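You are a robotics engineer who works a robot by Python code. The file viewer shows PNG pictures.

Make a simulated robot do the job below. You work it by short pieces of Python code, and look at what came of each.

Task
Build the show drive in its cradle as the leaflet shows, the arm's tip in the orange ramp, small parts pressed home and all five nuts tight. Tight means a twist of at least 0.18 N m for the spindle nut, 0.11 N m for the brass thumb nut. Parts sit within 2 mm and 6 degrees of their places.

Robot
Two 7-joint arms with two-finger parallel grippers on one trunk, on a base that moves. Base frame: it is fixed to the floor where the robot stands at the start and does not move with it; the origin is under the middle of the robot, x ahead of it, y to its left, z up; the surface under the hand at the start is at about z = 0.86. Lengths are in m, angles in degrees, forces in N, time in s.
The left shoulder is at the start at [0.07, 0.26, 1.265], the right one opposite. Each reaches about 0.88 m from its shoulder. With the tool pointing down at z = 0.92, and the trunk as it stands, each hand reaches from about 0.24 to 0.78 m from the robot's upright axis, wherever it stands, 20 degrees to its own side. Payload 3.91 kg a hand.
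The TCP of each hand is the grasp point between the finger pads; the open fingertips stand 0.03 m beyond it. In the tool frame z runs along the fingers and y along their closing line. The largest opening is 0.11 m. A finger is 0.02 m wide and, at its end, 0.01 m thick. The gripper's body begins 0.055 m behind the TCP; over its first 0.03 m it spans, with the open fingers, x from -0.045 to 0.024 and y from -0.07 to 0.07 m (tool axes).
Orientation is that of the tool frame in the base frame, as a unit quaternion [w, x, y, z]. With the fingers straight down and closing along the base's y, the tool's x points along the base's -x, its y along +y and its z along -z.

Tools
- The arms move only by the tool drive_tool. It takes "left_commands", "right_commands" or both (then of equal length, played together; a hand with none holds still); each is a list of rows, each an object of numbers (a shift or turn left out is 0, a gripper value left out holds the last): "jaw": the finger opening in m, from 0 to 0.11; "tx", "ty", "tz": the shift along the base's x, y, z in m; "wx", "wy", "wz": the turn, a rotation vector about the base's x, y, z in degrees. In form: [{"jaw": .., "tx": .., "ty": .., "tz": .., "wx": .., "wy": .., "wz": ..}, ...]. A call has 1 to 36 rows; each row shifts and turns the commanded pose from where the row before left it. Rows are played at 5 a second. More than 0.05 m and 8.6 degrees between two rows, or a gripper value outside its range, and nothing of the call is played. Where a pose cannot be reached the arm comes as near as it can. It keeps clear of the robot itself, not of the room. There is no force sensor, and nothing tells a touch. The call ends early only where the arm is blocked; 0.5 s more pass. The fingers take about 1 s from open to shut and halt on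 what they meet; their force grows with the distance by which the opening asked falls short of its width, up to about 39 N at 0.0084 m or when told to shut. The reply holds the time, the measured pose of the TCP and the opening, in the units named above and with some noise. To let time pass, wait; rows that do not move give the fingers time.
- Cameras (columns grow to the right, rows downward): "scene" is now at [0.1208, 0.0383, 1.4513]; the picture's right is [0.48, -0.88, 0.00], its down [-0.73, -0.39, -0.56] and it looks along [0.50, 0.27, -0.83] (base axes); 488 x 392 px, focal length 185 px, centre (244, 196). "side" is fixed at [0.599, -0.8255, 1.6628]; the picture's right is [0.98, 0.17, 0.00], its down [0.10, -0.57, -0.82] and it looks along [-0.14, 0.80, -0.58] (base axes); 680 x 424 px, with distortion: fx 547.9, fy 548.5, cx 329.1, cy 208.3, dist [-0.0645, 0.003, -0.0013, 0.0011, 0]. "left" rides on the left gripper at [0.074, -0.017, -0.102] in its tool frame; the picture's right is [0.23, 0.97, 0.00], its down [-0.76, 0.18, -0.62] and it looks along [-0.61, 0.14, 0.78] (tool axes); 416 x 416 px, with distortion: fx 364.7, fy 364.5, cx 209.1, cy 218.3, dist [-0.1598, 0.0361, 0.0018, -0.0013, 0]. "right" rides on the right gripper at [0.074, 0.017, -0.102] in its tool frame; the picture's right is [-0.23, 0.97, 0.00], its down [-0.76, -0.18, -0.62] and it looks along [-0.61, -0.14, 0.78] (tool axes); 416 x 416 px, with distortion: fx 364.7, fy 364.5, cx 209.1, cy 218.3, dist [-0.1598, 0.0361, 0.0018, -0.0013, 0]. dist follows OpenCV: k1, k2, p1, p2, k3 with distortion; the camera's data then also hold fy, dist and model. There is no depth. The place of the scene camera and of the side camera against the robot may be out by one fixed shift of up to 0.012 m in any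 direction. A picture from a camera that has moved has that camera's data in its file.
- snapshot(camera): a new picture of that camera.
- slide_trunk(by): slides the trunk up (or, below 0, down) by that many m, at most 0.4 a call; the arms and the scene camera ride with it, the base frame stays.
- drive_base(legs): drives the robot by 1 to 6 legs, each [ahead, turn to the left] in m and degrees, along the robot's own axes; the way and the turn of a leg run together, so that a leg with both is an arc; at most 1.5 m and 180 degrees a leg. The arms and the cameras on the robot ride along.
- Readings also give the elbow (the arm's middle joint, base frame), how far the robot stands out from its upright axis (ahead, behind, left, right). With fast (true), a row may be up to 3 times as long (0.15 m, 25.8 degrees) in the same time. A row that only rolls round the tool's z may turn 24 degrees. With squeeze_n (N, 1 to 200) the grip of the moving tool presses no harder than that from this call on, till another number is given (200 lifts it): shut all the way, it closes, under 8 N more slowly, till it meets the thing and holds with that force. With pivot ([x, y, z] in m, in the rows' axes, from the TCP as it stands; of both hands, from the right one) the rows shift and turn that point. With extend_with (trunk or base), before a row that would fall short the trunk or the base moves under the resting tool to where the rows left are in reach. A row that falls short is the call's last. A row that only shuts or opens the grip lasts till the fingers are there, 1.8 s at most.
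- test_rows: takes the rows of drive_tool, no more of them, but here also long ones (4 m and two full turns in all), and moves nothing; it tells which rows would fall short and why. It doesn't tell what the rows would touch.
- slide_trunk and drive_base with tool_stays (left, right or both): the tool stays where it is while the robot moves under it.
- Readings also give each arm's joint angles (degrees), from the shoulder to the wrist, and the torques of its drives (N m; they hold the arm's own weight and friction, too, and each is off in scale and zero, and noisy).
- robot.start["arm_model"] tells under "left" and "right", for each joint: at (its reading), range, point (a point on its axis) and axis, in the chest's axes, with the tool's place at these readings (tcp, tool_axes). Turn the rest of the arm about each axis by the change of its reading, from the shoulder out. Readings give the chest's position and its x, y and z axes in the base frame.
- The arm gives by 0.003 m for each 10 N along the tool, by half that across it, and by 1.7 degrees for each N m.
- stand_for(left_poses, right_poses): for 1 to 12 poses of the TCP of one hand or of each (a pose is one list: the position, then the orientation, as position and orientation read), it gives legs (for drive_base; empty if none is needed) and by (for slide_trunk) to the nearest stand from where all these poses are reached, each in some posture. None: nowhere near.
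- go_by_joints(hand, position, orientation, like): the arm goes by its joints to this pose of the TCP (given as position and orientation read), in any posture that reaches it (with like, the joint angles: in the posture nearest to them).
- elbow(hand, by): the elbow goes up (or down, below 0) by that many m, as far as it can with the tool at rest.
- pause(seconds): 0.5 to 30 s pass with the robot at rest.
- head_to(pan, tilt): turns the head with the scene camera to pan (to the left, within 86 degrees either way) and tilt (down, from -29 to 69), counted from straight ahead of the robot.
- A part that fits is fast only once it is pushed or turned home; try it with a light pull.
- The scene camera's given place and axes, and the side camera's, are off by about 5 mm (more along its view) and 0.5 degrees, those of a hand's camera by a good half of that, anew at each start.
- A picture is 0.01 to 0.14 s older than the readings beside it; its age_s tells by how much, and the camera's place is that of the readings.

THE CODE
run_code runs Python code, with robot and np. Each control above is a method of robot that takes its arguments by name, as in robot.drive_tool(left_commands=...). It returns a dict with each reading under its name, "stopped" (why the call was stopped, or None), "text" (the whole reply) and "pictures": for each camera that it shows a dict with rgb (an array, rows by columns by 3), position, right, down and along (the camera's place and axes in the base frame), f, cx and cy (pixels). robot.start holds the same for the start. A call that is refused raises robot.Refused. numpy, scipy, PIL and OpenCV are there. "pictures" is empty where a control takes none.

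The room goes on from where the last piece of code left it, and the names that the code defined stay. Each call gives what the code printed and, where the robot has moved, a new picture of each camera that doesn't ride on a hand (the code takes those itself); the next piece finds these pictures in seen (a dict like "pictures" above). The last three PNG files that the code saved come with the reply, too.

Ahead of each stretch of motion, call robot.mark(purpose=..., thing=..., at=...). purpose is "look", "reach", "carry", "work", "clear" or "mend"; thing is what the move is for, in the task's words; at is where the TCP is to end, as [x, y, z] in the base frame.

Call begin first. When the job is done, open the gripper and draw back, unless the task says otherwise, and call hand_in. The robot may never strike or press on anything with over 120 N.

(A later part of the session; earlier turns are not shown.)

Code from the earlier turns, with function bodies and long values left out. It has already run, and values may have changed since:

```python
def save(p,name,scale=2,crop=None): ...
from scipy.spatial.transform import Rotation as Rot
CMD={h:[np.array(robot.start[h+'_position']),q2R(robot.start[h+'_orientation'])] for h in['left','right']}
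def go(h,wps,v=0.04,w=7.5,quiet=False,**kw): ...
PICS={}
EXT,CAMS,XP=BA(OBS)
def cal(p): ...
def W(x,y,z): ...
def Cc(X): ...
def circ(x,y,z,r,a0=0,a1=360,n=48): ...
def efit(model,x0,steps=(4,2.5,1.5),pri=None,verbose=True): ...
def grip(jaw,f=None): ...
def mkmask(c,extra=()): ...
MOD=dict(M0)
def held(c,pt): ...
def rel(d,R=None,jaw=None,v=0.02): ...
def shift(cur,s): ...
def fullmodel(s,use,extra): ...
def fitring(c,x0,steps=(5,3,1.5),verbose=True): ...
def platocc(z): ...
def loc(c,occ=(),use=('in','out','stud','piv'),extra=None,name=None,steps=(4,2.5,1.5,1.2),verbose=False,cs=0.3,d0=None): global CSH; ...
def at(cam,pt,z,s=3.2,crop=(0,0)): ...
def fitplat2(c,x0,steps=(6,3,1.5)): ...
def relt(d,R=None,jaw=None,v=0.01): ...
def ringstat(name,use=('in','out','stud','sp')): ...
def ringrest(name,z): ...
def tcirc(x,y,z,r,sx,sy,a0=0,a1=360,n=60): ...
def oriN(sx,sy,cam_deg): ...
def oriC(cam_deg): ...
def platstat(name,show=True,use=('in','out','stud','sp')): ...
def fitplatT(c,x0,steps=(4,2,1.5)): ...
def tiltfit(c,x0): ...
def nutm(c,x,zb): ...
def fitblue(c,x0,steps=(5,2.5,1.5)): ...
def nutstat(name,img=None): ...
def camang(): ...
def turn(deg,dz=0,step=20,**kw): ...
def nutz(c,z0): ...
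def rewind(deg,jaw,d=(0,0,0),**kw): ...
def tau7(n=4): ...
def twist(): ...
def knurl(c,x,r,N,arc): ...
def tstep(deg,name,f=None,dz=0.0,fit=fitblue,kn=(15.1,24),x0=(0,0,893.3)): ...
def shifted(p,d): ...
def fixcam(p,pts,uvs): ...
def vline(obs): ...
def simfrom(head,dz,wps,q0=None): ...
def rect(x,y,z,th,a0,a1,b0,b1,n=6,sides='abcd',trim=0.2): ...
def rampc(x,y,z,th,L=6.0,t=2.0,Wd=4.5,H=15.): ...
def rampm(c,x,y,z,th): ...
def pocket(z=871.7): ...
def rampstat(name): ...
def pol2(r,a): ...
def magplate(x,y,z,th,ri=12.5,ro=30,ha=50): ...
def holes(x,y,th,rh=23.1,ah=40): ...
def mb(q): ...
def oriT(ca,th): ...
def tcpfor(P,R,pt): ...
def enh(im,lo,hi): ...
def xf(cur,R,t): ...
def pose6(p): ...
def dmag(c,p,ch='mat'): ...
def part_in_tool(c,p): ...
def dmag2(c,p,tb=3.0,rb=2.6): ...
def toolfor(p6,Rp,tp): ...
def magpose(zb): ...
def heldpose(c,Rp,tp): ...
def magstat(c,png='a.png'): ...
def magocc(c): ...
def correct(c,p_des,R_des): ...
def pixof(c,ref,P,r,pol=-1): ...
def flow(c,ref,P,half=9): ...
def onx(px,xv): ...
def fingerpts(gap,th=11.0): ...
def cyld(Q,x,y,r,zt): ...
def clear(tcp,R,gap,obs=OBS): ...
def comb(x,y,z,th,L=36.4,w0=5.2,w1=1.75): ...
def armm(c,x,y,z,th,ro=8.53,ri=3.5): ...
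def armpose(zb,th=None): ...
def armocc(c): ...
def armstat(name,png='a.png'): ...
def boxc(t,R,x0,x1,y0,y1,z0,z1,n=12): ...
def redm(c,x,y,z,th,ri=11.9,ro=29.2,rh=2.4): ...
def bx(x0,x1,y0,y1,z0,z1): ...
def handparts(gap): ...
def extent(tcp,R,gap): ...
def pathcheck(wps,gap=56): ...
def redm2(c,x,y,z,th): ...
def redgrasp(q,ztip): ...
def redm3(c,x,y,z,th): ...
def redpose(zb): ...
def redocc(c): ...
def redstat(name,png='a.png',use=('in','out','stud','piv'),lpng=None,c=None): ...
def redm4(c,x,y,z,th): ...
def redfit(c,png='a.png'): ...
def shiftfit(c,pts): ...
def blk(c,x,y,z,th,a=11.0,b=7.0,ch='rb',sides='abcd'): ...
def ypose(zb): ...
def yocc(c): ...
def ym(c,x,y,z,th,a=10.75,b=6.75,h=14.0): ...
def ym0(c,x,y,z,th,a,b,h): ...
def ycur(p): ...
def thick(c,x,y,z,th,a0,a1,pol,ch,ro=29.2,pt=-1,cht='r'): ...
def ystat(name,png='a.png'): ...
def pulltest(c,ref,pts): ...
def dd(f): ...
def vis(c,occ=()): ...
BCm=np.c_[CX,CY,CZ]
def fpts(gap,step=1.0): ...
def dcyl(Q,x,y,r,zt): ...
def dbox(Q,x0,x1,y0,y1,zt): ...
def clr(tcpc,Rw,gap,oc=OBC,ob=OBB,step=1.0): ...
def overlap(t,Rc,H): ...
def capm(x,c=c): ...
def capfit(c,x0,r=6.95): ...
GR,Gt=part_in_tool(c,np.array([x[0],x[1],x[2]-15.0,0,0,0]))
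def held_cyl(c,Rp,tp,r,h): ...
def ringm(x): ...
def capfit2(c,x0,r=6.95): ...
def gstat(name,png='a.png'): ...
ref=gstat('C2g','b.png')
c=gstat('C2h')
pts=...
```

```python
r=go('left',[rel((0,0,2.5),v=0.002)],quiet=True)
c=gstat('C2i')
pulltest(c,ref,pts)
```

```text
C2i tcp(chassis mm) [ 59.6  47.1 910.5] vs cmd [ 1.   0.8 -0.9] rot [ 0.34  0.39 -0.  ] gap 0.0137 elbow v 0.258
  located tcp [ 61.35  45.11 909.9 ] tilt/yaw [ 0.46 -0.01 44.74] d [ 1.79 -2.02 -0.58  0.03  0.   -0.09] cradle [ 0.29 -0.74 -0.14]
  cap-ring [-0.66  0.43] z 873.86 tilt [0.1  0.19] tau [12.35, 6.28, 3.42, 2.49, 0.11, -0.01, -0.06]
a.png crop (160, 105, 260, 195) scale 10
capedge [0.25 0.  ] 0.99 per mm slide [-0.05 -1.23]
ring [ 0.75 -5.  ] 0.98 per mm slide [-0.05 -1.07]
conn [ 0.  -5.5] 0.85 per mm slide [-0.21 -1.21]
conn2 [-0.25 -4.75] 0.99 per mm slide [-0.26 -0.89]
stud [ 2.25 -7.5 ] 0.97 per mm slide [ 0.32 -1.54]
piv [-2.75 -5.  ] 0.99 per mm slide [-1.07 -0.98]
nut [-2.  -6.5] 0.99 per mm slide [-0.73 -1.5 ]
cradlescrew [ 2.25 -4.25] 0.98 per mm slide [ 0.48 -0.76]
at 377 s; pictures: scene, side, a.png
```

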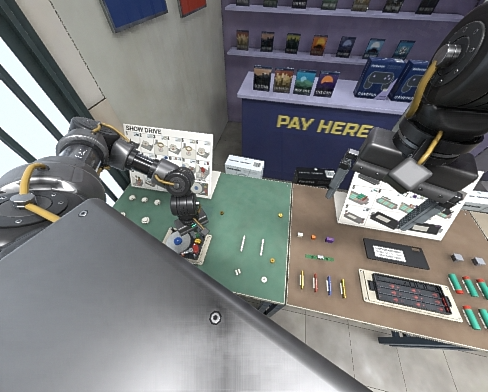

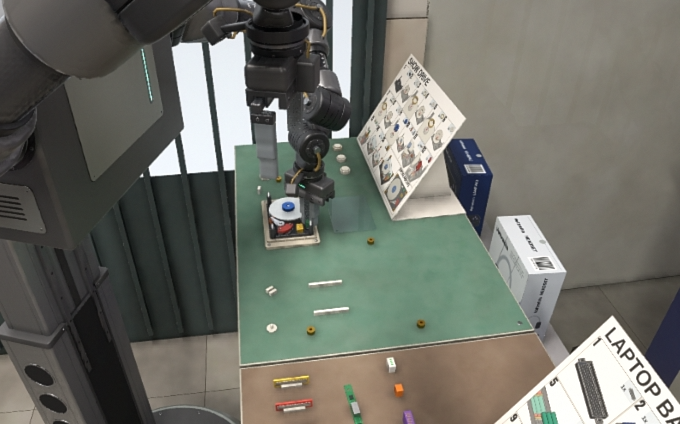

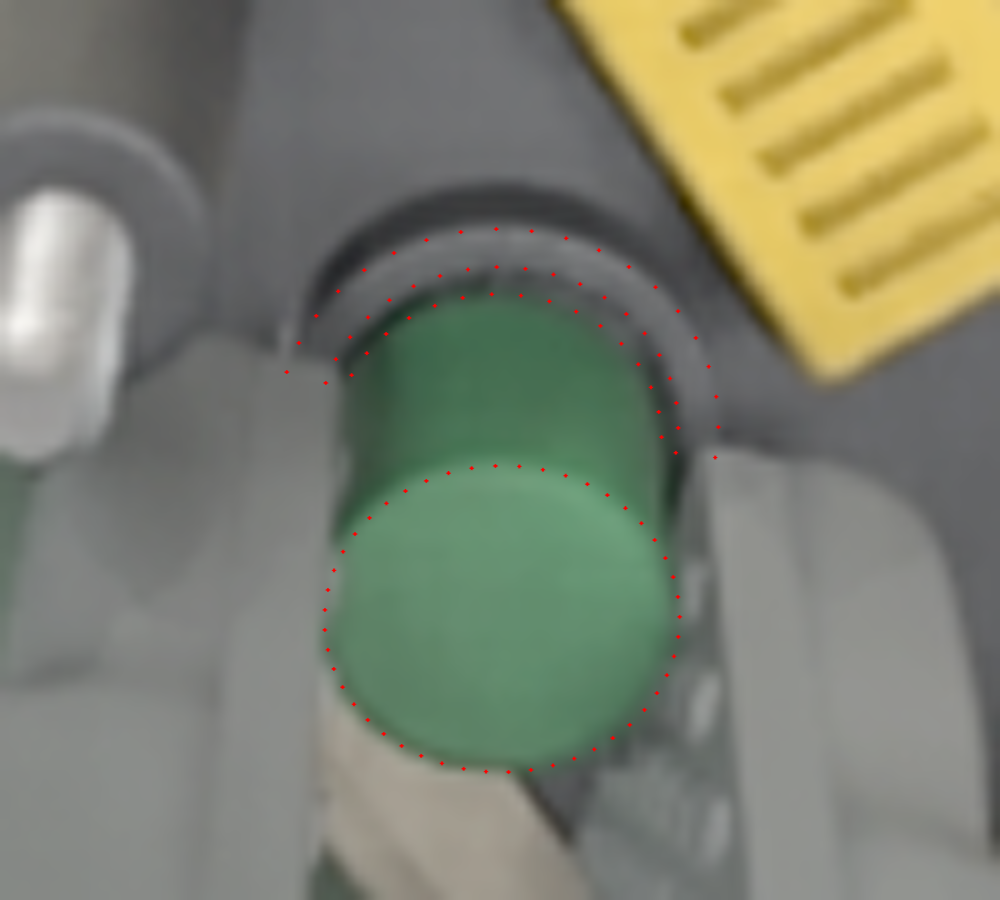

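```python
for k,cc in CAMS.items():
    if k[:2] in ('R2','M2','U2','Y2','U3','C2'):
        raw=cal(PICS[k])
        cm=cc['cmd']; cm=cm[0] if isinstance(cm,(list,tuple)) else cm
        t,R=raw['tcp']; tl=Cc(cc['tcp'][0])[0]
        Rc_=cc['cmd'][1]
        print(k,'cmd',Cc(cm)[0].round(1),'meas-cmd',(Cc(t)-Cc(cm))[0].round(1),'loc' if 'd' in cc else 'raw',tl.round(2),'rot',(BCm.T@Rot.from_matrix(R@Rc_.T).as_rotvec(True)).round(2),'gap',round(cc['gap']*1000,1))
```

```text
R2a cmd [ 39.3 -48.4 924. ] meas-cmd [-0.8  0.7 -1.1] loc [ 39.42 -48.55 922.39] rot [-0.07 -0.03 -0.08] gap 8.5
R2b cmd [ 38.8 -47.5 908.5] meas-cmd [ 0.3 -1.3 -0.4] loc [ 39.26 -48.24 907.18] rot [-0.13 -0.05 -0.1 ] gap 8.5
R2c cmd [ 37.9 -46.2 908.3] meas-cmd [-0.  -1.1 -1.5] loc [ 38.57 -46.67 906.78] rot [-0.08  0.   -0.07] gap 8.5
R2d cmd [ 37.9 -46.2 904.8] meas-cmd [-0.1  0.8 -0.4] loc [ 38.07 -46.46 903.72] rot [-0.02  0.04 -0.1 ] gap 8.5
R2e cmd [ 37.9 -46.2 901.3] meas-cmd [-0.  -0.8  2.6] loc [ 38.06 -46.57 903.58] rot [ 0.24  0.17 -0.1 ] gap 8.5
R2f cmd [ 37.9 -46.2 908.3] meas-cmd [ 0.4  1.5 -1.3] loc [ 38.94 -45.11 906.6 ] rot [-0.28 -0.08 -0.09] gap 8.5
R2g cmd [ 37.9 -46.2 904.3] meas-cmd [-0.3 -0.1 -0.7] loc [ 37.98 -46.53 903.42] rot [ 0.02 -0.03 -0.13] gap 8.5
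M2a cmd [ 63.7   2.3 950.9] meas-cmd [0.3 1.4 1.1] loc [ 63.44   3.32 950.89] rot [-0.37 -0.12  0.01] gap 6.8
M2b cmd [ 64.    1.2 929.3] meas-cmd [-0.6  1.5  0.4] loc [ 64.15   2.2  929.26] rot [-0.27  0.04 -0.09] gap 6.8
M2c cmd [ 63.7   1.1 920.3] meas-cmd [0.1 1.1 0.4] loc [ 63.36   1.77 919.85] rot [-0.24 -0.07 -0.04] gap 6.8
M2d cmd [ 64.2   1.4 903. ] meas-cmd [-0.1  1.6  3. ] loc [ 63.4    2.31 905.09] rot [-0.26 -0.05 -0.  ] gap 6.8
M2e cmd [ 64.2   1.4 907.6] meas-cmd [-0.7  0.6 -0. ] raw [ 63.46   1.96 907.59] rot [-0.22 -0.    0.07] gap 6.8
M2f cmd [ 64.2   1.4 898.9] meas-cmd [-0.3  0.8  6.5] loc [ 63.41   1.66 904.94] rot [ 0.03 -0.07  0.04] gap 7.1
M2g cmd [ 64.2   1.4 907.6] meas-cmd [-0.3  0.5 -0.6] raw [ 63.91   1.89 907.06] rot [-0.2   0.07  0.06] gap 7.0
U2a cmd [ 81.1 -11.7 943.1] meas-cmd [ 1.2 -0.1  0.7] loc [ 83.67 -12.19 942.69] rot [-0.11 -0.23  0.05] gap 42.7
U2b cmd [ 78.5 -11.1 924.3] meas-cmd [0.5 0.8 0.5] loc [ 79.56 -10.63 924.17] rot [-0.24 -0.47 -0.04] gap 42.7
U2c cmd [ 79.  -11.5 923.5] meas-cmd [ 0.8  0.1 -0.4] loc [ 81.03 -11.36 923.  ] rot [-0.24 -0.46 -0.05] gap 42.7
U2d cmd [ 79.  -11.5 918. ] meas-cmd [0.5 0.5 1. ] loc [ 80.62 -11.48 917.95] rot [-0.22 -0.45 -0.06] gap 42.7
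U2e cmd [ 79.  -11.5 908. ] meas-cmd [ 0.5 -0.5  2.6] loc [ 80.6  -11.96 910.86] rot [-0.11 -0.39  0.1 ] gap 42.4
U2f cmd [ 79.  -11.5 912.2] meas-cmd [ 0.4 -0.3 -1.4] raw [ 79.4  -11.82 910.81] rot [-0.22 -0.47  0.01] gap 42.4
U2g cmd [ 79.  -11.5 911.2] meas-cmd [ 0.3 -0.7 -0.8] loc [ 80.54 -12.17 910.76] rot [-0.22 -0.47  0.  ] gap 46.3
U2h cmd [ 79.  -11.5 925.2] meas-cmd [ 0.8 -0.1 -1. ] loc [ 80.75 -12.29 924.11] rot [-0.23 -0.48  0.05] gap 46.3
U2i cmd [ 78.6 -11.7 918.9] meas-cmd [ 0.8  0.3 -0. ] loc [ 79.84 -12.15 917.77] rot [-0.35 -0.53  0.08] gap 0.1
U2j cmd [ 78.6 -11.7 915.4] meas-cmd [ 0.4 -0.   3.4] loc [ 79.79 -12.07 917.69] rot [-0.25 -0.32  0.04] gap 0.1
U2k cmd [ 78.6 -11.7 910.4] meas-cmd [0.8 0.2 8.2] loc [ 79.98 -12.16 917.7 ] rot [ 0.02 -0.14  0.02] gap 0.1
Y2a cmd [139.5  18.9 932.9] meas-cmd [1.4 1.  0.6] loc [141.8   18.6  932.59] rot [-0.1  -0.45 -0.05] gap 20.9
Y2b cmd [ 72.6  20.4 916. ] meas-cmd [0.6 0.5 0.4] loc [ 75.03  20.55 915.16] rot [ 0.15 -0.54 -0.04] gap 20.9
Y2c cmd [ 72.6  20.2 909.7] meas-cmd [0.3 0.  0.2] loc [ 75.21  19.7  908.4 ] rot [ 0.07 -0.56  0.02] gap 20.9
Y2d cmd [ 72.6  20.2 904.7] meas-cmd [0.6 0.  5.5] loc [ 75.24  19.64 908.37] rot [ 0.2  -0.65  0.02] gap 20.9
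Y2e cmd [ 72.6  20.2 912.8] meas-cmd [0.1 0.9 0.1] raw [ 72.67  21.13 912.92] rot [ 0.27 -0.64 -0.03] gap 20.9
Y2f cmd [ 72.6  20.2 915.8] meas-cmd [ 0.5 -0.1 -1.4] loc [ 73.9   20.26 914.66] rot [ 0.15 -0.15 -0.08] gap 20.7
Y2g cmd [ 73.3  20.2 901. ] meas-cmd [-0.2 -0.2  8.7] loc [ 75.7   19.28 907.51] rot [ 0.37 -0.13 -0.05] gap 20.7
Y2h cmd [ 73.3  20.2 909.5] meas-cmd [-0.1  0.4  0.4] raw [ 73.21  20.63 909.88] rot [ 0.18 -0.3  -0.1 ] gap 21.7
Y2i cmd [ 73.3  20.2 912.5] meas-cmd [ 0.9  0.4 -1.8] raw [ 74.15  20.62 910.66] rot [ 0.17 -0.39  0.  ] gap 21.7
Y2j cmd [ 73.3  20.2 914.1] meas-cmd [ 0.1  0.4 -2.2] raw [ 73.34  20.67 911.83] rot [ 0.1  -0.41 -0.02] gap 21.7
U3a cmd [ 79.  -11.5 943. ] meas-cmd [ 0.8  0.6 -2.1] loc [ 80.73 -12.95 941.35] rot [-0.14 -0.41 -0.14] gap 48.7
U3b cmd [ 79.2 -10.2 916.2] meas-cmd [ 0.5  0.7 -0.4] loc [ 80.3  -12.18 915.77] rot [-0.29 -0.47  0.05] gap 48.7
U3c cmd [ 79.2 -10.2 916.2] meas-cmd [ 0.5  1.  -0.7] loc [ 80.25 -11.84 915.54] rot [-0.3  -0.59  0.05] gap 42.8
U3d cmd [ 79.2 -10.2 918.2] meas-cmd [-0.8 -0.3 -0.8] loc [ 80.24 -11.82 917.23] rot [-0.4  -0.59  0.05] gap 42.8
U3e cmd [ 79.2 -10.2 915.2] meas-cmd [-0.3 -0.4 -0.2] loc [ 80.29 -11.89 914.63] rot [-0.37 -0.54  0.06] gap 42.9
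C2a cmd [ 61.8  44.7 931. ] meas-cmd [ 0.   1.9 -0.2] loc [ 62.93  45.21 930.53] rot [-0.35  0.29  0.02] gap 13.3
C2b cmd [ 60.9  44.2 912.7] meas-cmd [-0.1  0.5 -0.8] loc [ 61.91  43.03 911.82] rot [-0.11  0.11  0.02] gap 13.3
C2c cmd [ 60.9  45.4 912.4] meas-cmd [ 1.2  0.6 -0.4] loc [ 62.62  43.98 911.46] rot [-0.12  0.14  0.01] gap 13.3
C2d cmd [ 60.3  45.8 912.1] meas-cmd [ 1.   0.8 -0.3] loc [ 62.35  44.47 911.15] rot [-0.12  0.14  0.01] gap 13.3
C2e cmd [ 60.   45.9 906.5] meas-cmd [0.7 0.  0.1] loc [ 61.41  44.64 906.32] rot [-0.14 -0.   -0.02] gap 13.3
C2f cmd [ 60.   45.9 898.5] meas-cmd [ 0.5 -0.5  7.9] loc [ 61.46  44.47 906.07] rot [ 0.04  0.04 -0.02] gap 12.5
C2g cmd [ 60.   45.9 906.1] meas-cmd [ 0.7 -0.2  0.1] loc [ 61.46  44.55 906.09] rot [-0.23  0.39  0.05] gap 13.7
C2h cmd [ 60.   45.9 908.9] meas-cmd [ 0.2  0.3 -1.6] loc [ 61.52  44.71 907.26] rot [-0.18  0.43 -0.02] gap 13.7
C2i cmd [ 60.   45.9 911.4] meas-cmd [-0.5  1.2 -0.9] loc [ 61.35  45.11 909.9 ] rot [-0.26  0.45 -0.  ] gap 13.7
at 377 s; pictures: none, as the robot has not moved
```

```python
robot.mark(purpose='mend',thing='green cap (lift clear, press home again)',at=[float(v) for v in W(61.8,44.6,906)])
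grip(0.0,20)
r=go('left',[rel((0.2,-0.2,7.0),v=0.004)],quiet=True)
r=go('left',[rel((0.0,-0.1,-6.0),v=0.003)],quiet=True)
c=gstat('C2j')
```

```text
left t=377.7 pos [0.3777 0.1813 0.912 ] err mm [ 0.7 -0.6 -1.2] rot err [0.28 0.35 0.1 ] gap 0.0126 q [63.6, 60.6, -109.0, 120.7, -58.2, -31.4, -151.7] tau [12.18, 6.58, 3.48, 2.46, 0.12, -0.01, -0.11]
C2j tcp(chassis mm) [ 60.1  47.3 911. ] vs cmd [ 1.5  0.7 -1.4] rot [0.32 0.39 0.04] gap 0.0125 elbow v 0.255
  located tcp [ 61.1   45.1  910.84] tilt/yaw [ 0.47  0.01 44.74] d [ 1.02 -2.22 -0.16  0.06  0.02 -0.14] cradle [ 0.32 -0.78 -0.16]
  cap-ring [-0.92  0.41] z 874.80 tilt [0.08 0.19] tau [12.22, 7.22, 3.38, 2.5, 0.07, -0.01, -0.06]
a.png crop (160, 105, 260, 195) scale 10
at 380 s; pictures: scene, side, a.png
```

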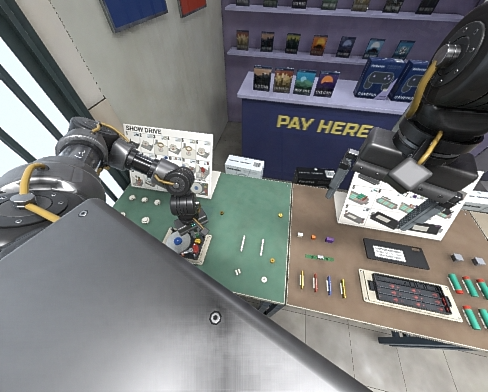

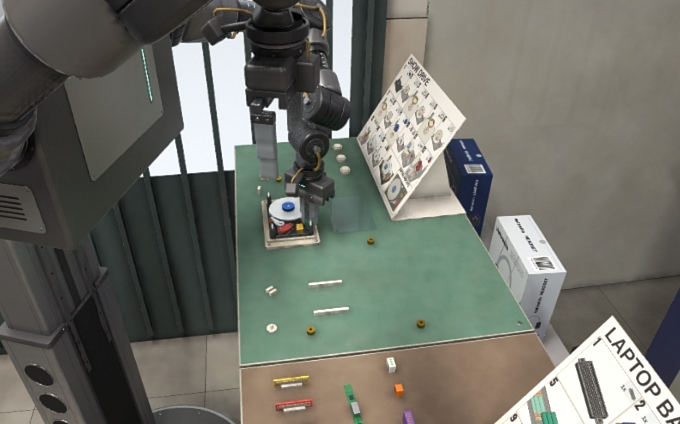

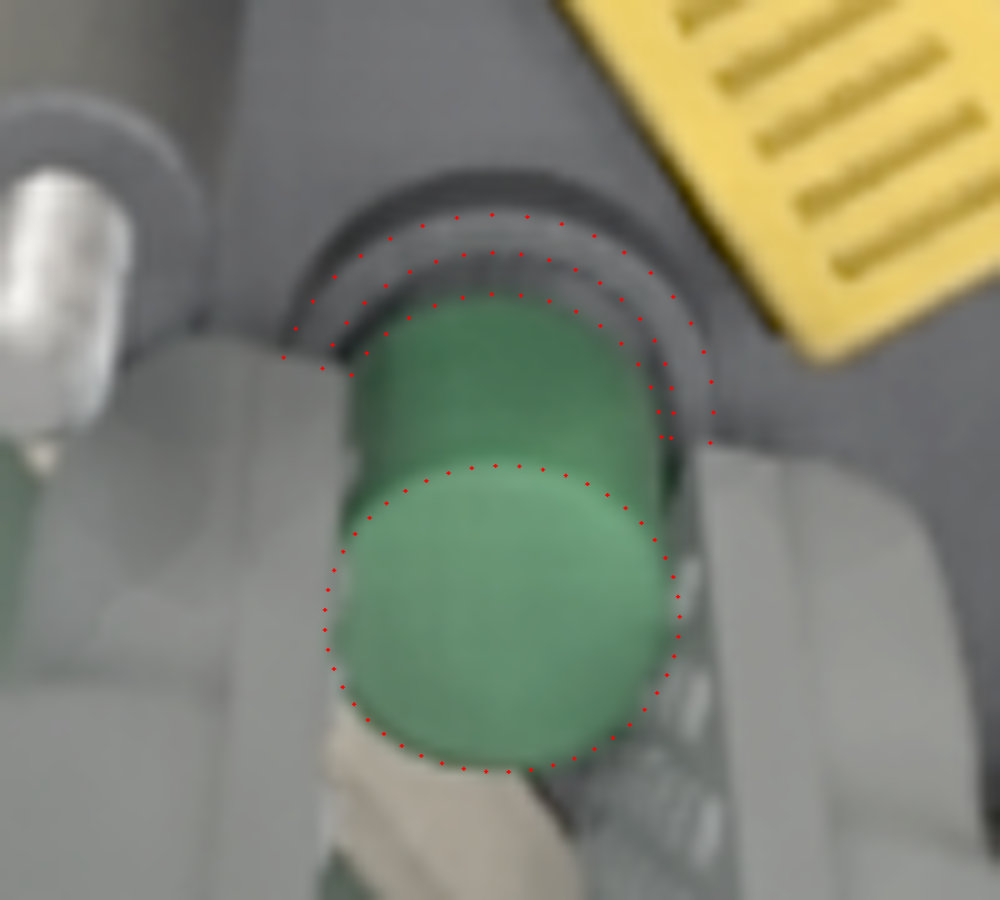

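```python
r=go('left',[rel((0.85,-0.4,0.0),v=0.003)],quiet=True)
c=gstat('C2k')
```

```text
C2k tcp(chassis mm) [ 61.9  45.4 911.8] vs cmd [ 0.4 -0.7 -0.6] rot [0.31 0.41 0.03] gap 0.0125 elbow v 0.255
  located tcp [ 62.11  43.83 910.52] tilt/yaw [ 0.49  0.01 44.77] d [ 0.18 -1.53 -1.25  0.08  0.02 -0.1 ] cradle [ 0.26 -0.74 -0.13]
  cap-ring [ 0.09 -0.87] z 874.48 tilt [0.07 0.21] tau [12.24, 6.87, 3.48, 2.5, 0.11, 0.09, -0.09]
a.png crop (160, 105, 260, 195) scale 10
at 381 s; pictures: scene, side, a.png
```

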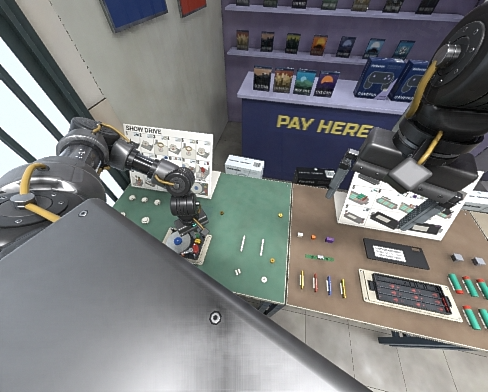

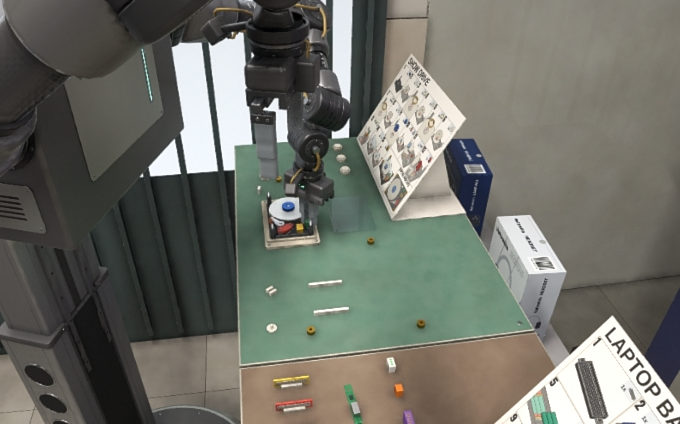

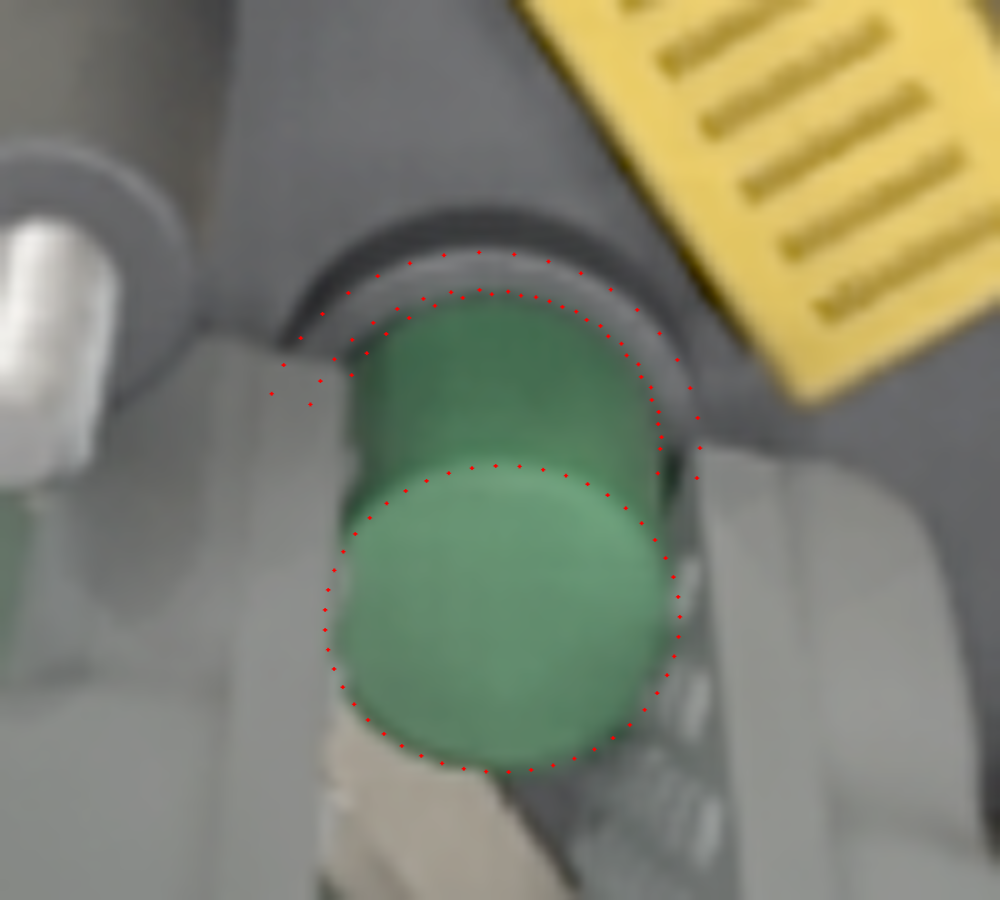

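```python
r=go('left',[rel((0.1,0.35,0.0),v=0.003)],quiet=True)
c=gstat('C2l')
```

```text
C2l tcp(chassis mm) [ 61.9  45.4 911.8] vs cmd [ 0.  -0.7 -0.6] rot [0.31 0.41 0.03] gap 0.0125 elbow v 0.255
  located tcp [ 62.1   43.79 910.53] tilt/yaw [ 0.48  0.02 44.77] d [ 0.22 -1.58 -1.25  0.06  0.01 -0.1 ] cradle [ 0.28 -0.78 -0.11]
  cap-ring [ 0.09 -0.9 ] z 874.49 tilt [0.07 0.19] tau [12.38, 6.77, 3.22, 2.32, 0.14, 0.08, -0.06]
a.png crop (160, 105, 260, 195) scale 10
at 382 s; pictures: scene, side, a.png
```

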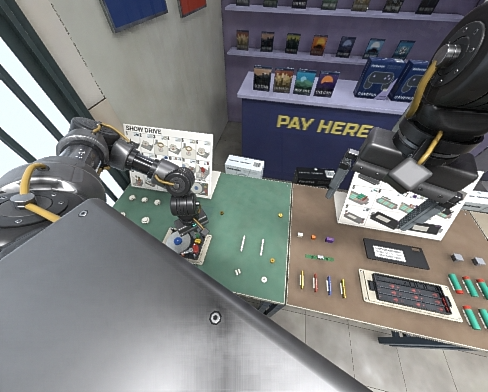

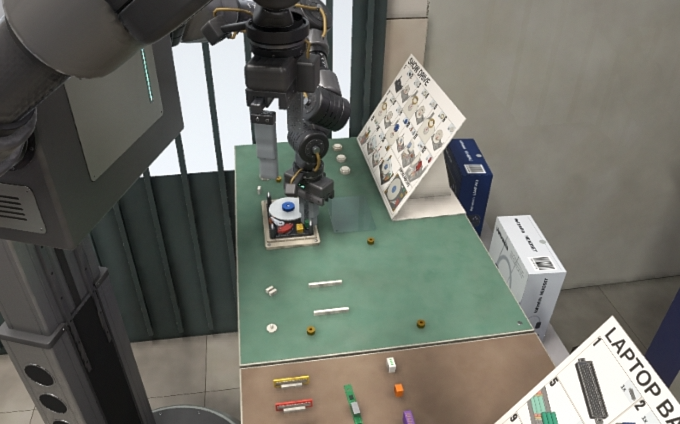

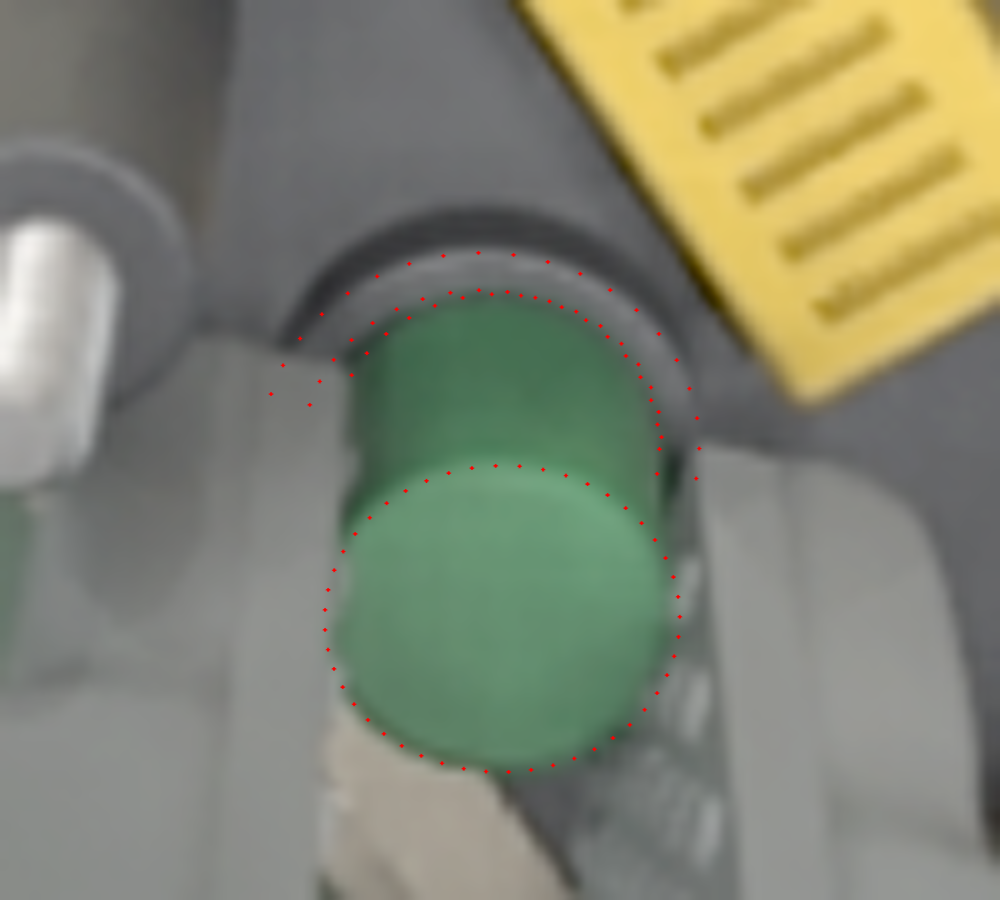

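```python
r=go('left',[rel((-0.2,0.35,-0.6),v=0.002),rel((-0.2,0.35,-2.5),v=0.002)],quiet=True)
c=gstat('C2m')
```

```text
C2m tcp(chassis mm) [ 61.3  46.5 909. ] vs cmd [ 0.6 -0.1 -1. ] rot [0.32 0.33 0.02] gap 0.0125 elbow v 0.256
  located tcp [ 62.36  44.61 908.77] tilt/yaw [ 0.38 -0.01 44.76] d [ 1.07 -1.86 -0.2   0.01  0.   -0.1 ] cradle [ 0.33 -0.74 -0.06]
  cap-ring [ 0.39 -0.04] z 872.73 tilt [0.14 0.12] tau [13.02, 6.36, 3.77, 2.75, 0.32, 0.0, -0.08]
a.png crop (160, 105, 260, 195) scale 10
at 383 s; pictures: scene, side, a.png
```

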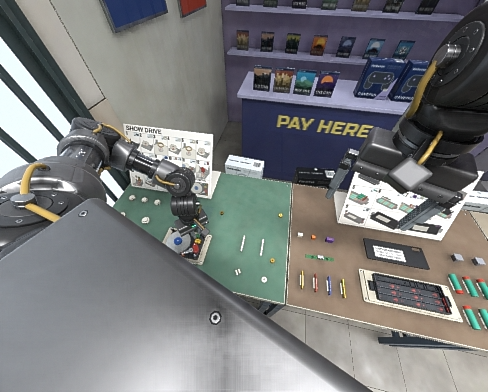

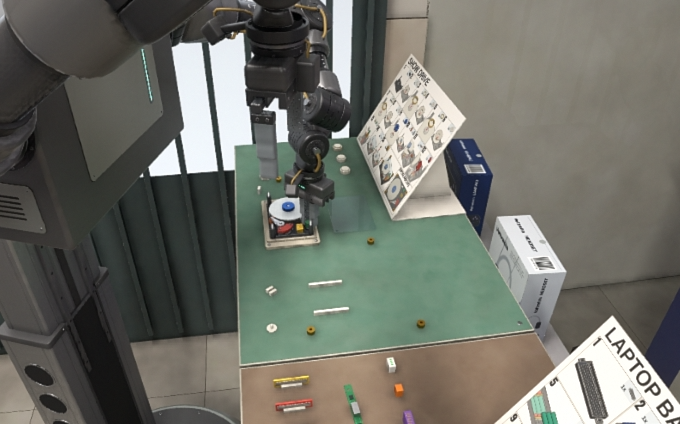

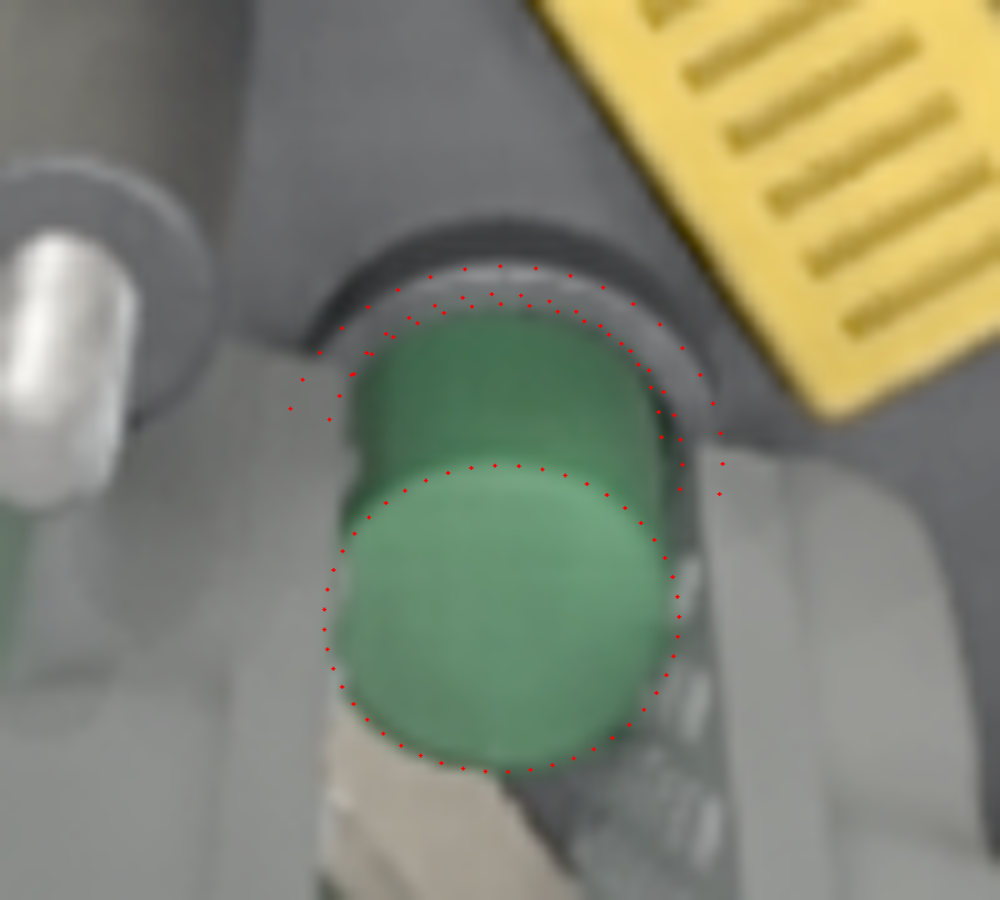

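```python
robot.mark(purpose='work',thing='green cap (press home)',at=[float(v) for v in W(62,44.6,905.8)])
grip(0.0,38)
r=go('left',[rel((-0.1,0,-3.4),v=0.0015),rel((-0.1,0,-12.8),v=0.002)],quiet=True)
c=gstat('C2n')
```

```text
left t=383.9 pos [0.3776 0.1813 0.9105] err mm [ 0.3  0.3 -1.2] rot err [0.12 0.39 0.1 ] gap 0.0126 q [63.3, 60.6, -108.7, 120.4, -58.0, -31.3, -152.1] tau [13.07, 6.32, 3.49, 2.36, 0.16, -0.01, -0.01]
C2n tcp(chassis mm) [ 61.5  47.9 906.9] vs cmd [2.1 0.  9.8] rot [ 0.17  0.12 -0.  ] gap 0.0126 elbow v 0.261
  located tcp [ 62.14  45.02 906.19] tilt/yaw [ 0.12 -0.05 44.73] d [ 0.63 -2.88 -0.7   0.    0.   -0.1 ] cradle [ 0.27 -0.62 -0.01]
  cap-ring [0.3  0.47] z 870.15 tilt [ 0.29 -0.1 ] tau [5.66, 4.14, 0.18, -0.38, 1.02, 0.17, -0.06]
a.png crop (160, 105, 260, 195) scale 10
at 386 s; pictures: scene, side, a.png
```

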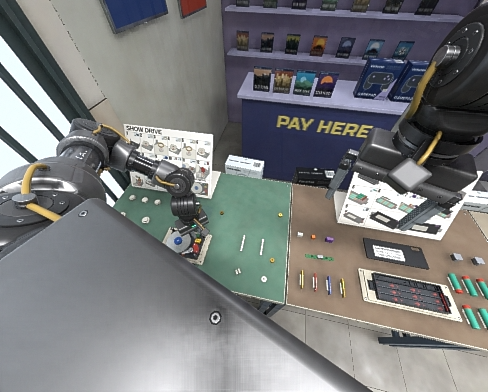

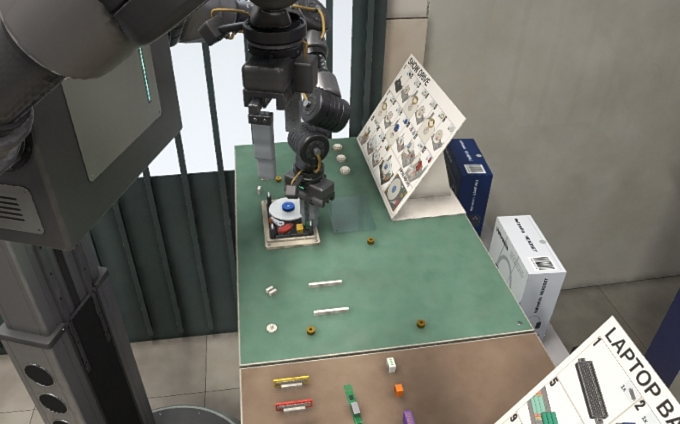

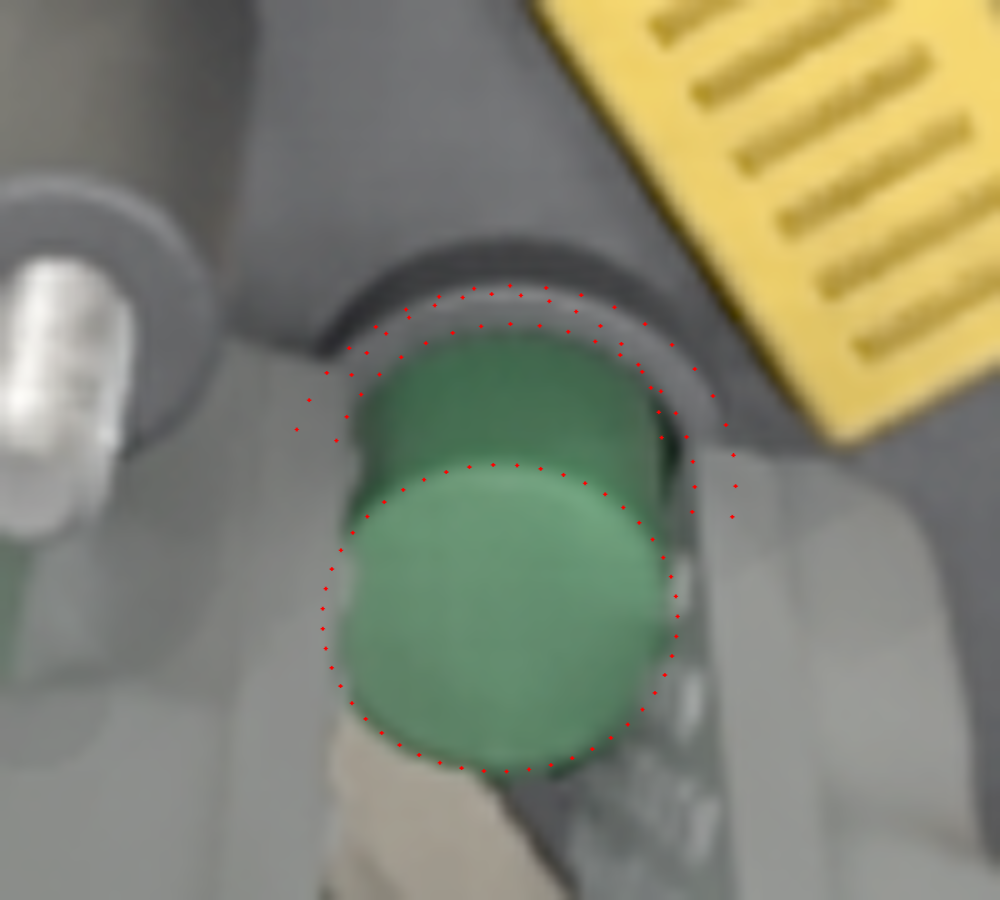

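```python
r=go('left',[rel((0,0,8.8),v=0.003)],quiet=True)
grip(0.0,1)
ref=gstat('C2o','b.png')
robot.mark(purpose='work',thing='green cap (light pull check)',at=[float(v) for v in W(62,44.8,907.5)])
r=go('left',[rel((0,0,2.6),v=0.001)],quiet=True)
c=gstat('C2p')
pulltest(c,ref,pts)
print([ (k,[np.round(q[0][0][:,2].mean(),1) for q in v][:3]) for k,v in MOD.items()] if isinstance(MOD,dict) else type(MOD))
```

```text
left t=388.0 pos [0.379  0.1811 0.9092] err mm [1.8 0.  1.5] rot err [0.08 0.23 0.01] gap 0.0133 q [62.7, 60.5, -108.4, 119.9, -57.6, -31.3, -152.8] tau [11.48, 6.95, 3.27, 2.02, 0.28, 0.08, -0.14]
C2o tcp(chassis mm) [ 61.4  46.5 906.9] vs cmd [ 0.7 -0.3  1. ] rot [ 0.06  0.26 -0.07] gap 0.0133 elbow v 0.257
  located tcp [ 62.13  45.05 906.34] tilt/yaw [ 0.14  0.12 44.67] d [ 0.7  -1.42 -0.57  0.   -0.   -0.09] cradle [ 0.25 -0.62 -0.04]
  cap-ring [0.33 0.39] z 870.32 tilt [ 0.13 -0.15] tau [11.6, 6.85, 3.01, 2.04, 0.2, -0.07, -0.12]
b.png crop (160, 105, 260, 195) scale 10
C2p tcp(chassis mm) [ 61.4  46.8 908.2] vs cmd [ 1.  -0.2 -0.3] rot [ 0.04  0.27 -0.07] gap 0.0133 elbow v 0.257
  located tcp [ 62.08  45.21 907.45] tilt/yaw [ 0.14  0.14 44.68] d [ 0.64 -1.59 -0.72  0.    0.   -0.09] cradle [ 0.26 -0.51 -0.05]
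  cap-ring [0.29 0.54] z 871.43 tilt [ 0.11 -0.17] tau [12.92, 6.86, 3.7, 2.4, 0.16, -0.08, -0.07]
a.png crop (160, 105, 260, 195) scale 10
capedge [0. 0.] 1.0 per mm slide [-0.05 -1.23]
ring [ 0.25 -1.25] 0.98 per mm slide [-0.05 -1.06]
conn [ 0.   -1.25] 0.97 per mm slide [-0.21 -1.2 ]
conn2 [-0.25 -1.25] 0.99 per mm slide [-0.27 -0.89]
stud [ 0.5  -1.75] 0.97 per mm slide [ 0.31 -1.52]
piv [-1.   -1.25] 0.99 per mm slide [-1.07 -0.97]
nut [-0.5  -1.75] 0.99 per mm slide [-0.74 -1.5 ]
cradlescrew [ 0.5 -1. ] 0.99 per mm slide [ 0.47 -0.76]
Traceback (most recent call last):
  File "code224", line 8, in <module>
    print([ (k,[np.round(q[0][0][:,2].mean(),1) for q in v][:3]) for k,v in MOD.items()] if isinstance(MOD,dict) else type(MOD))
                                                         ^
TypeError: 'numpy.float64' object is not iterable
at 390 s; pictures: scene, side, b.png, a.png
```

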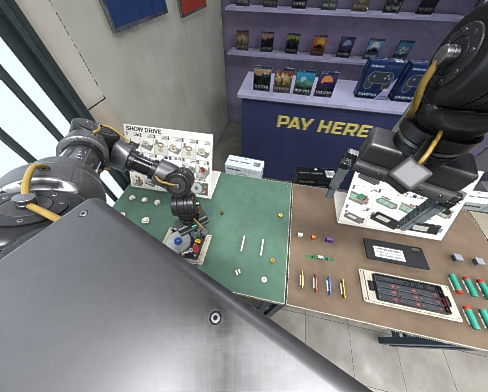

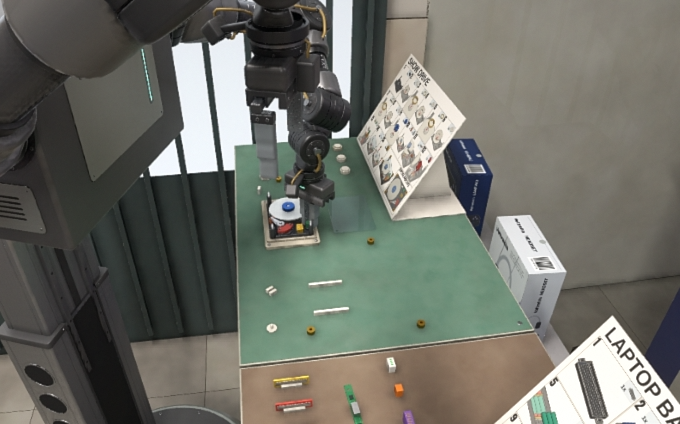

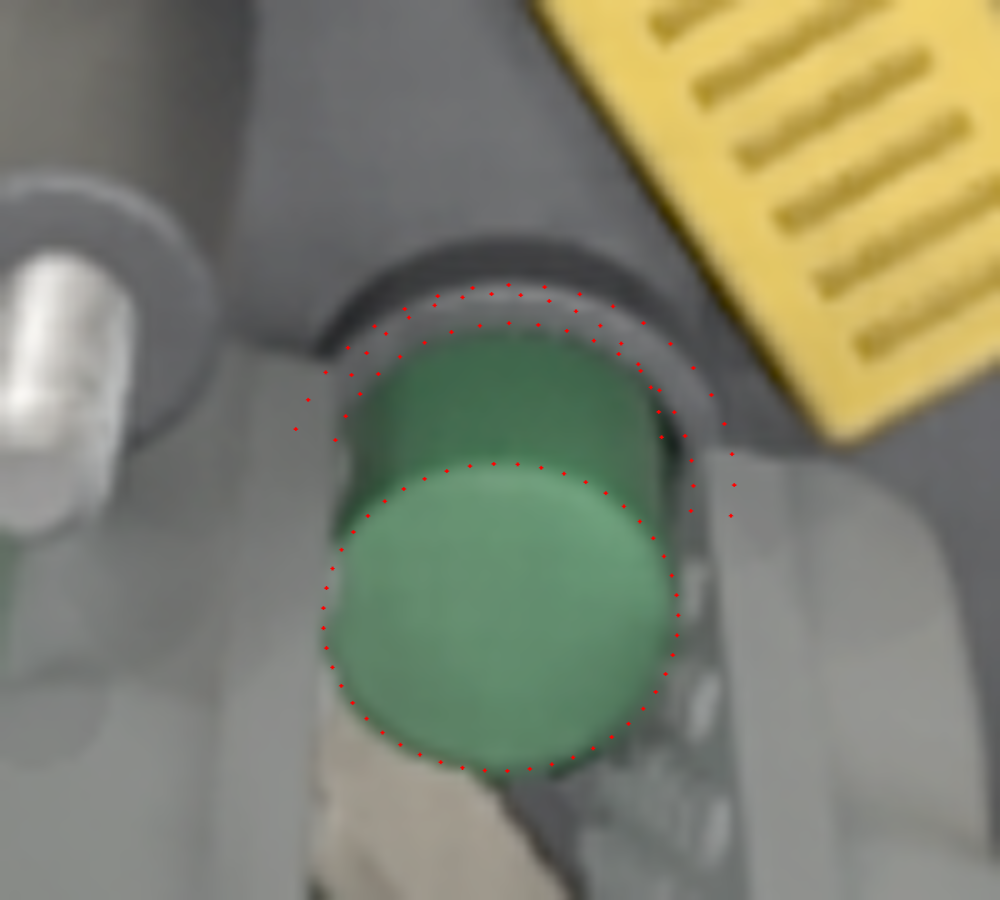

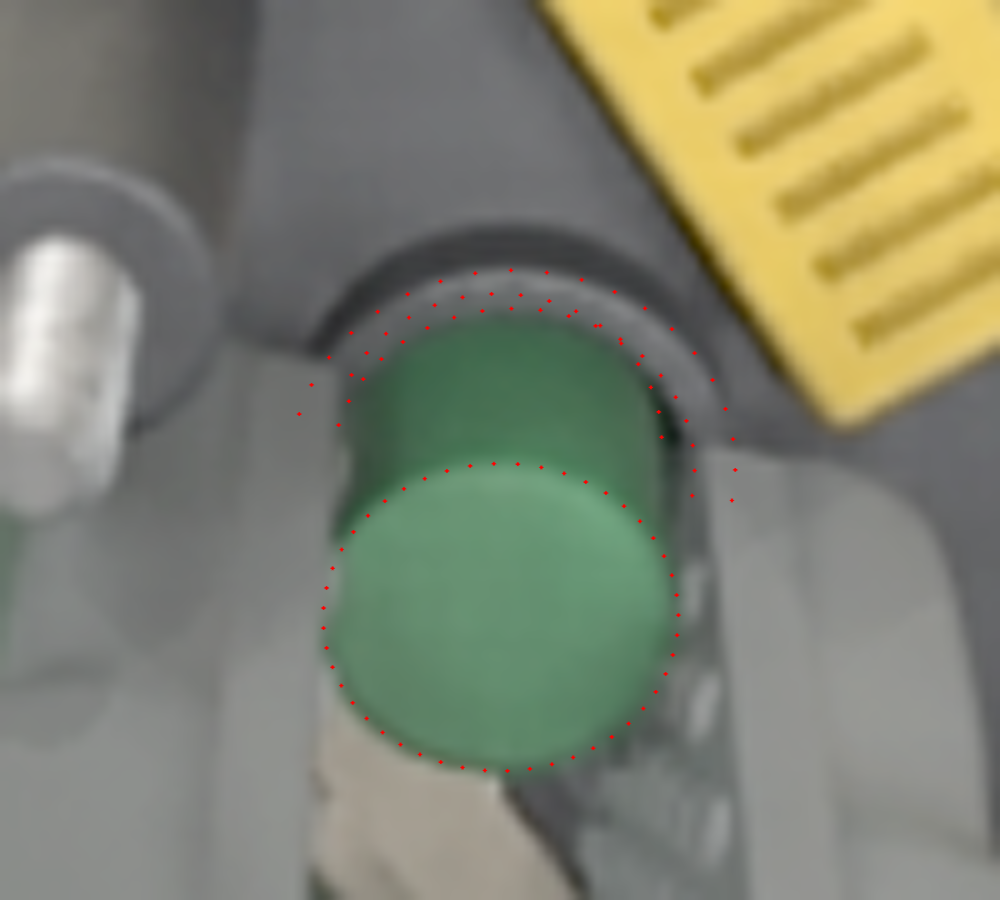

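```python
print(MOD)
for k in ['C2d','C2e','C2f','C2g','C2m','C2n','C2o','C2p']:
    cc=CAMS[k]
    t,R=cc['tcp']
    mkmask(cc)
    hp=heldpose(cc,GR,Gt); ca=-45
    y=efit(lambda y:[(cc,circ(hp[0]+y[0]*0.707,hp[1]-y[0]*0.707,hp[2]+15,6.95,ca-45,ca+45,16),-1,'g')],[0.0],steps=(2,1.5),verbose=False)
    print(k,'top edge shift toward camera (mm)',np.round(y,2),'tcp z',Cc(t)[0][2].round(2))
save(CAMS['C2n'],'a.png',5,crop=(120,70,300,230))
```

```text
{'iy': np.float64(51.63411928142587), 'ix': np.float64(-50.70954265982251), 'iz': np.float64(870.730412002493), 'oy': np.float64(62.926971109189815), 'ox0': np.float64(-71.94012690808138), 'ox1': np.float64(118.2286399969703), 'oz': np.float64(865.7090831646323), 'cy': np.float64(0.08847053828719154), 'ca': np.float64(0.07662912116430652), 'sz': np.float64(908.7581489178386), 'sr': np.float64(1.4918960481845494), 'scx0': -63.85, 'scx1': 109.7, 'scy': 53.8, 'scz': 866.9, 'scr': 2.9, 'pz': 897.0, 'pr': 5.2, 'px': np.float64(63.22794111615808), 'py': np.float64(-24.02187451807405), 'pvz': np.float64(891.1101967857518), 'pvr': np.float64(1.6725147952764994), 'spz': 892.7, 'spr': 3.0}
C2d top edge shift toward camera (mm) [0.25] tcp z 911.15
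C2e top edge shift toward camera (mm) [0.1] tcp z 906.32
C2f top edge shift toward camera (mm) [0.06] tcp z 906.07
C2g top edge shift toward camera (mm) [0.05] tcp z 906.09
C2m top edge shift toward camera (mm) [0.11] tcp z 908.77
C2n top edge shift toward camera (mm) [-0.] tcp z 906.19
C2o top edge shift toward camera (mm) [-0.05] tcp z 906.34
C2p top edge shift toward camera (mm) [-0.05] tcp z 907.45
at 390 s; pictures: a.png
```

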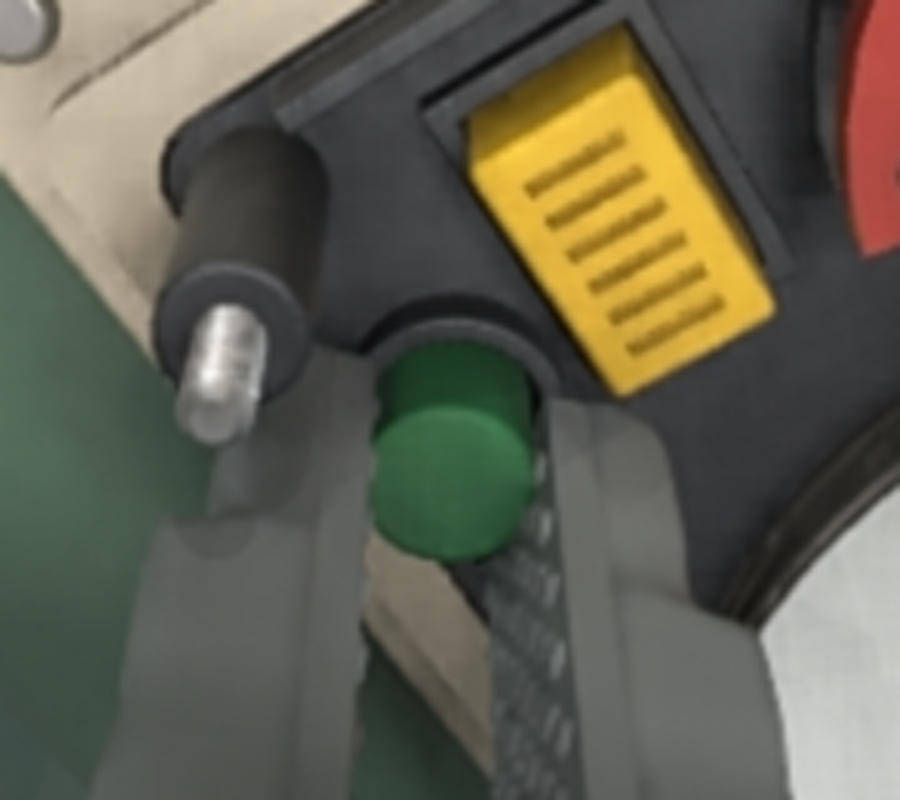

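```python
robot.mark(purpose='mend',thing='green cap (grip higher, press home again)',at=[float(v) for v in W(62,44.8,909)])
prev=c
grip(0.0175,200)
c=gstat('C2q')
def capedge(cc,hp):
    mkmask(cc); ca=-45
    y=efit(lambda y:[(cc,circ(hp[0]+y[0]*0.707+y[1]*0.707,hp[1]-y[0]*0.707+y[1]*0.707,hp[2]+15,6.95,ca-70,ca+70,20),-1,'g')],[0.0,0.0],steps=(4,2,1.5),verbose=False)
    return y
hp=heldpose(c,GR,Gt); print(capedge(c,hp), capedge(prev,heldpose(prev,GR,Gt)))
pulltest(c,prev,pts)
```

```text
left t=390.5 pos [0.378  0.1799 0.9102] err mm [ 0.8 -1.2 -0.1] rot err [0.02 0.33 0.01] gap 0.0176 q [62.9, 60.6, -108.3, 120.1, -57.8, -31.3, -152.5] tau [11.84, 6.41, 3.55, 2.46, 0.11, -0.02, -0.08]
C2q tcp(chassis mm) [ 61.4  46.5 908.5] vs cmd [ 0.7 -0.3 -0.1] rot [ 0.    0.32 -0.07] gap 0.0176 elbow v 0.257
  located tcp [ 61.97  44.77 907.3 ] tilt/yaw [ 0.15  0.2  44.67] d [ 0.52 -1.7  -1.17  0.01 -0.01 -0.1 ] cradle [ 0.12 -0.79 -0.08]
  cap-ring [0.19 0.06] z 871.28 tilt [ 0.05 -0.18] tau [12.34, 6.67, 3.44, 2.34, 0.12, 0.01, -0.07]
a.png crop (160, 105, 260, 195) scale 10
[0.92069703 0.0053195 ] [-0.05745492  0.18743253]
capedge [ 1. -2.] 0.99 per mm slide [-0.05 -1.21]
ring [-0.5   0.25] 0.98 per mm slide [-0.06 -1.05]
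conn [-0.75  0.  ] 0.98 per mm slide [-0.21 -1.19]
conn2 [-0.75  0.5 ] 1.0 per mm slide [-0.27 -0.87]
stud [-0.5  0. ] 0.98 per mm slide [ 0.31 -1.5 ]
piv [-1.25  0.25] 0.99 per mm slide [-1.06 -0.95]
nut [-1.  0.] 0.99 per mm slide [-0.73 -1.48]
cradlescrew [-0.5   0.25] 0.99 per mm slide [ 0.47 -0.75]
at 391 s; pictures: scene, side, a.png
```

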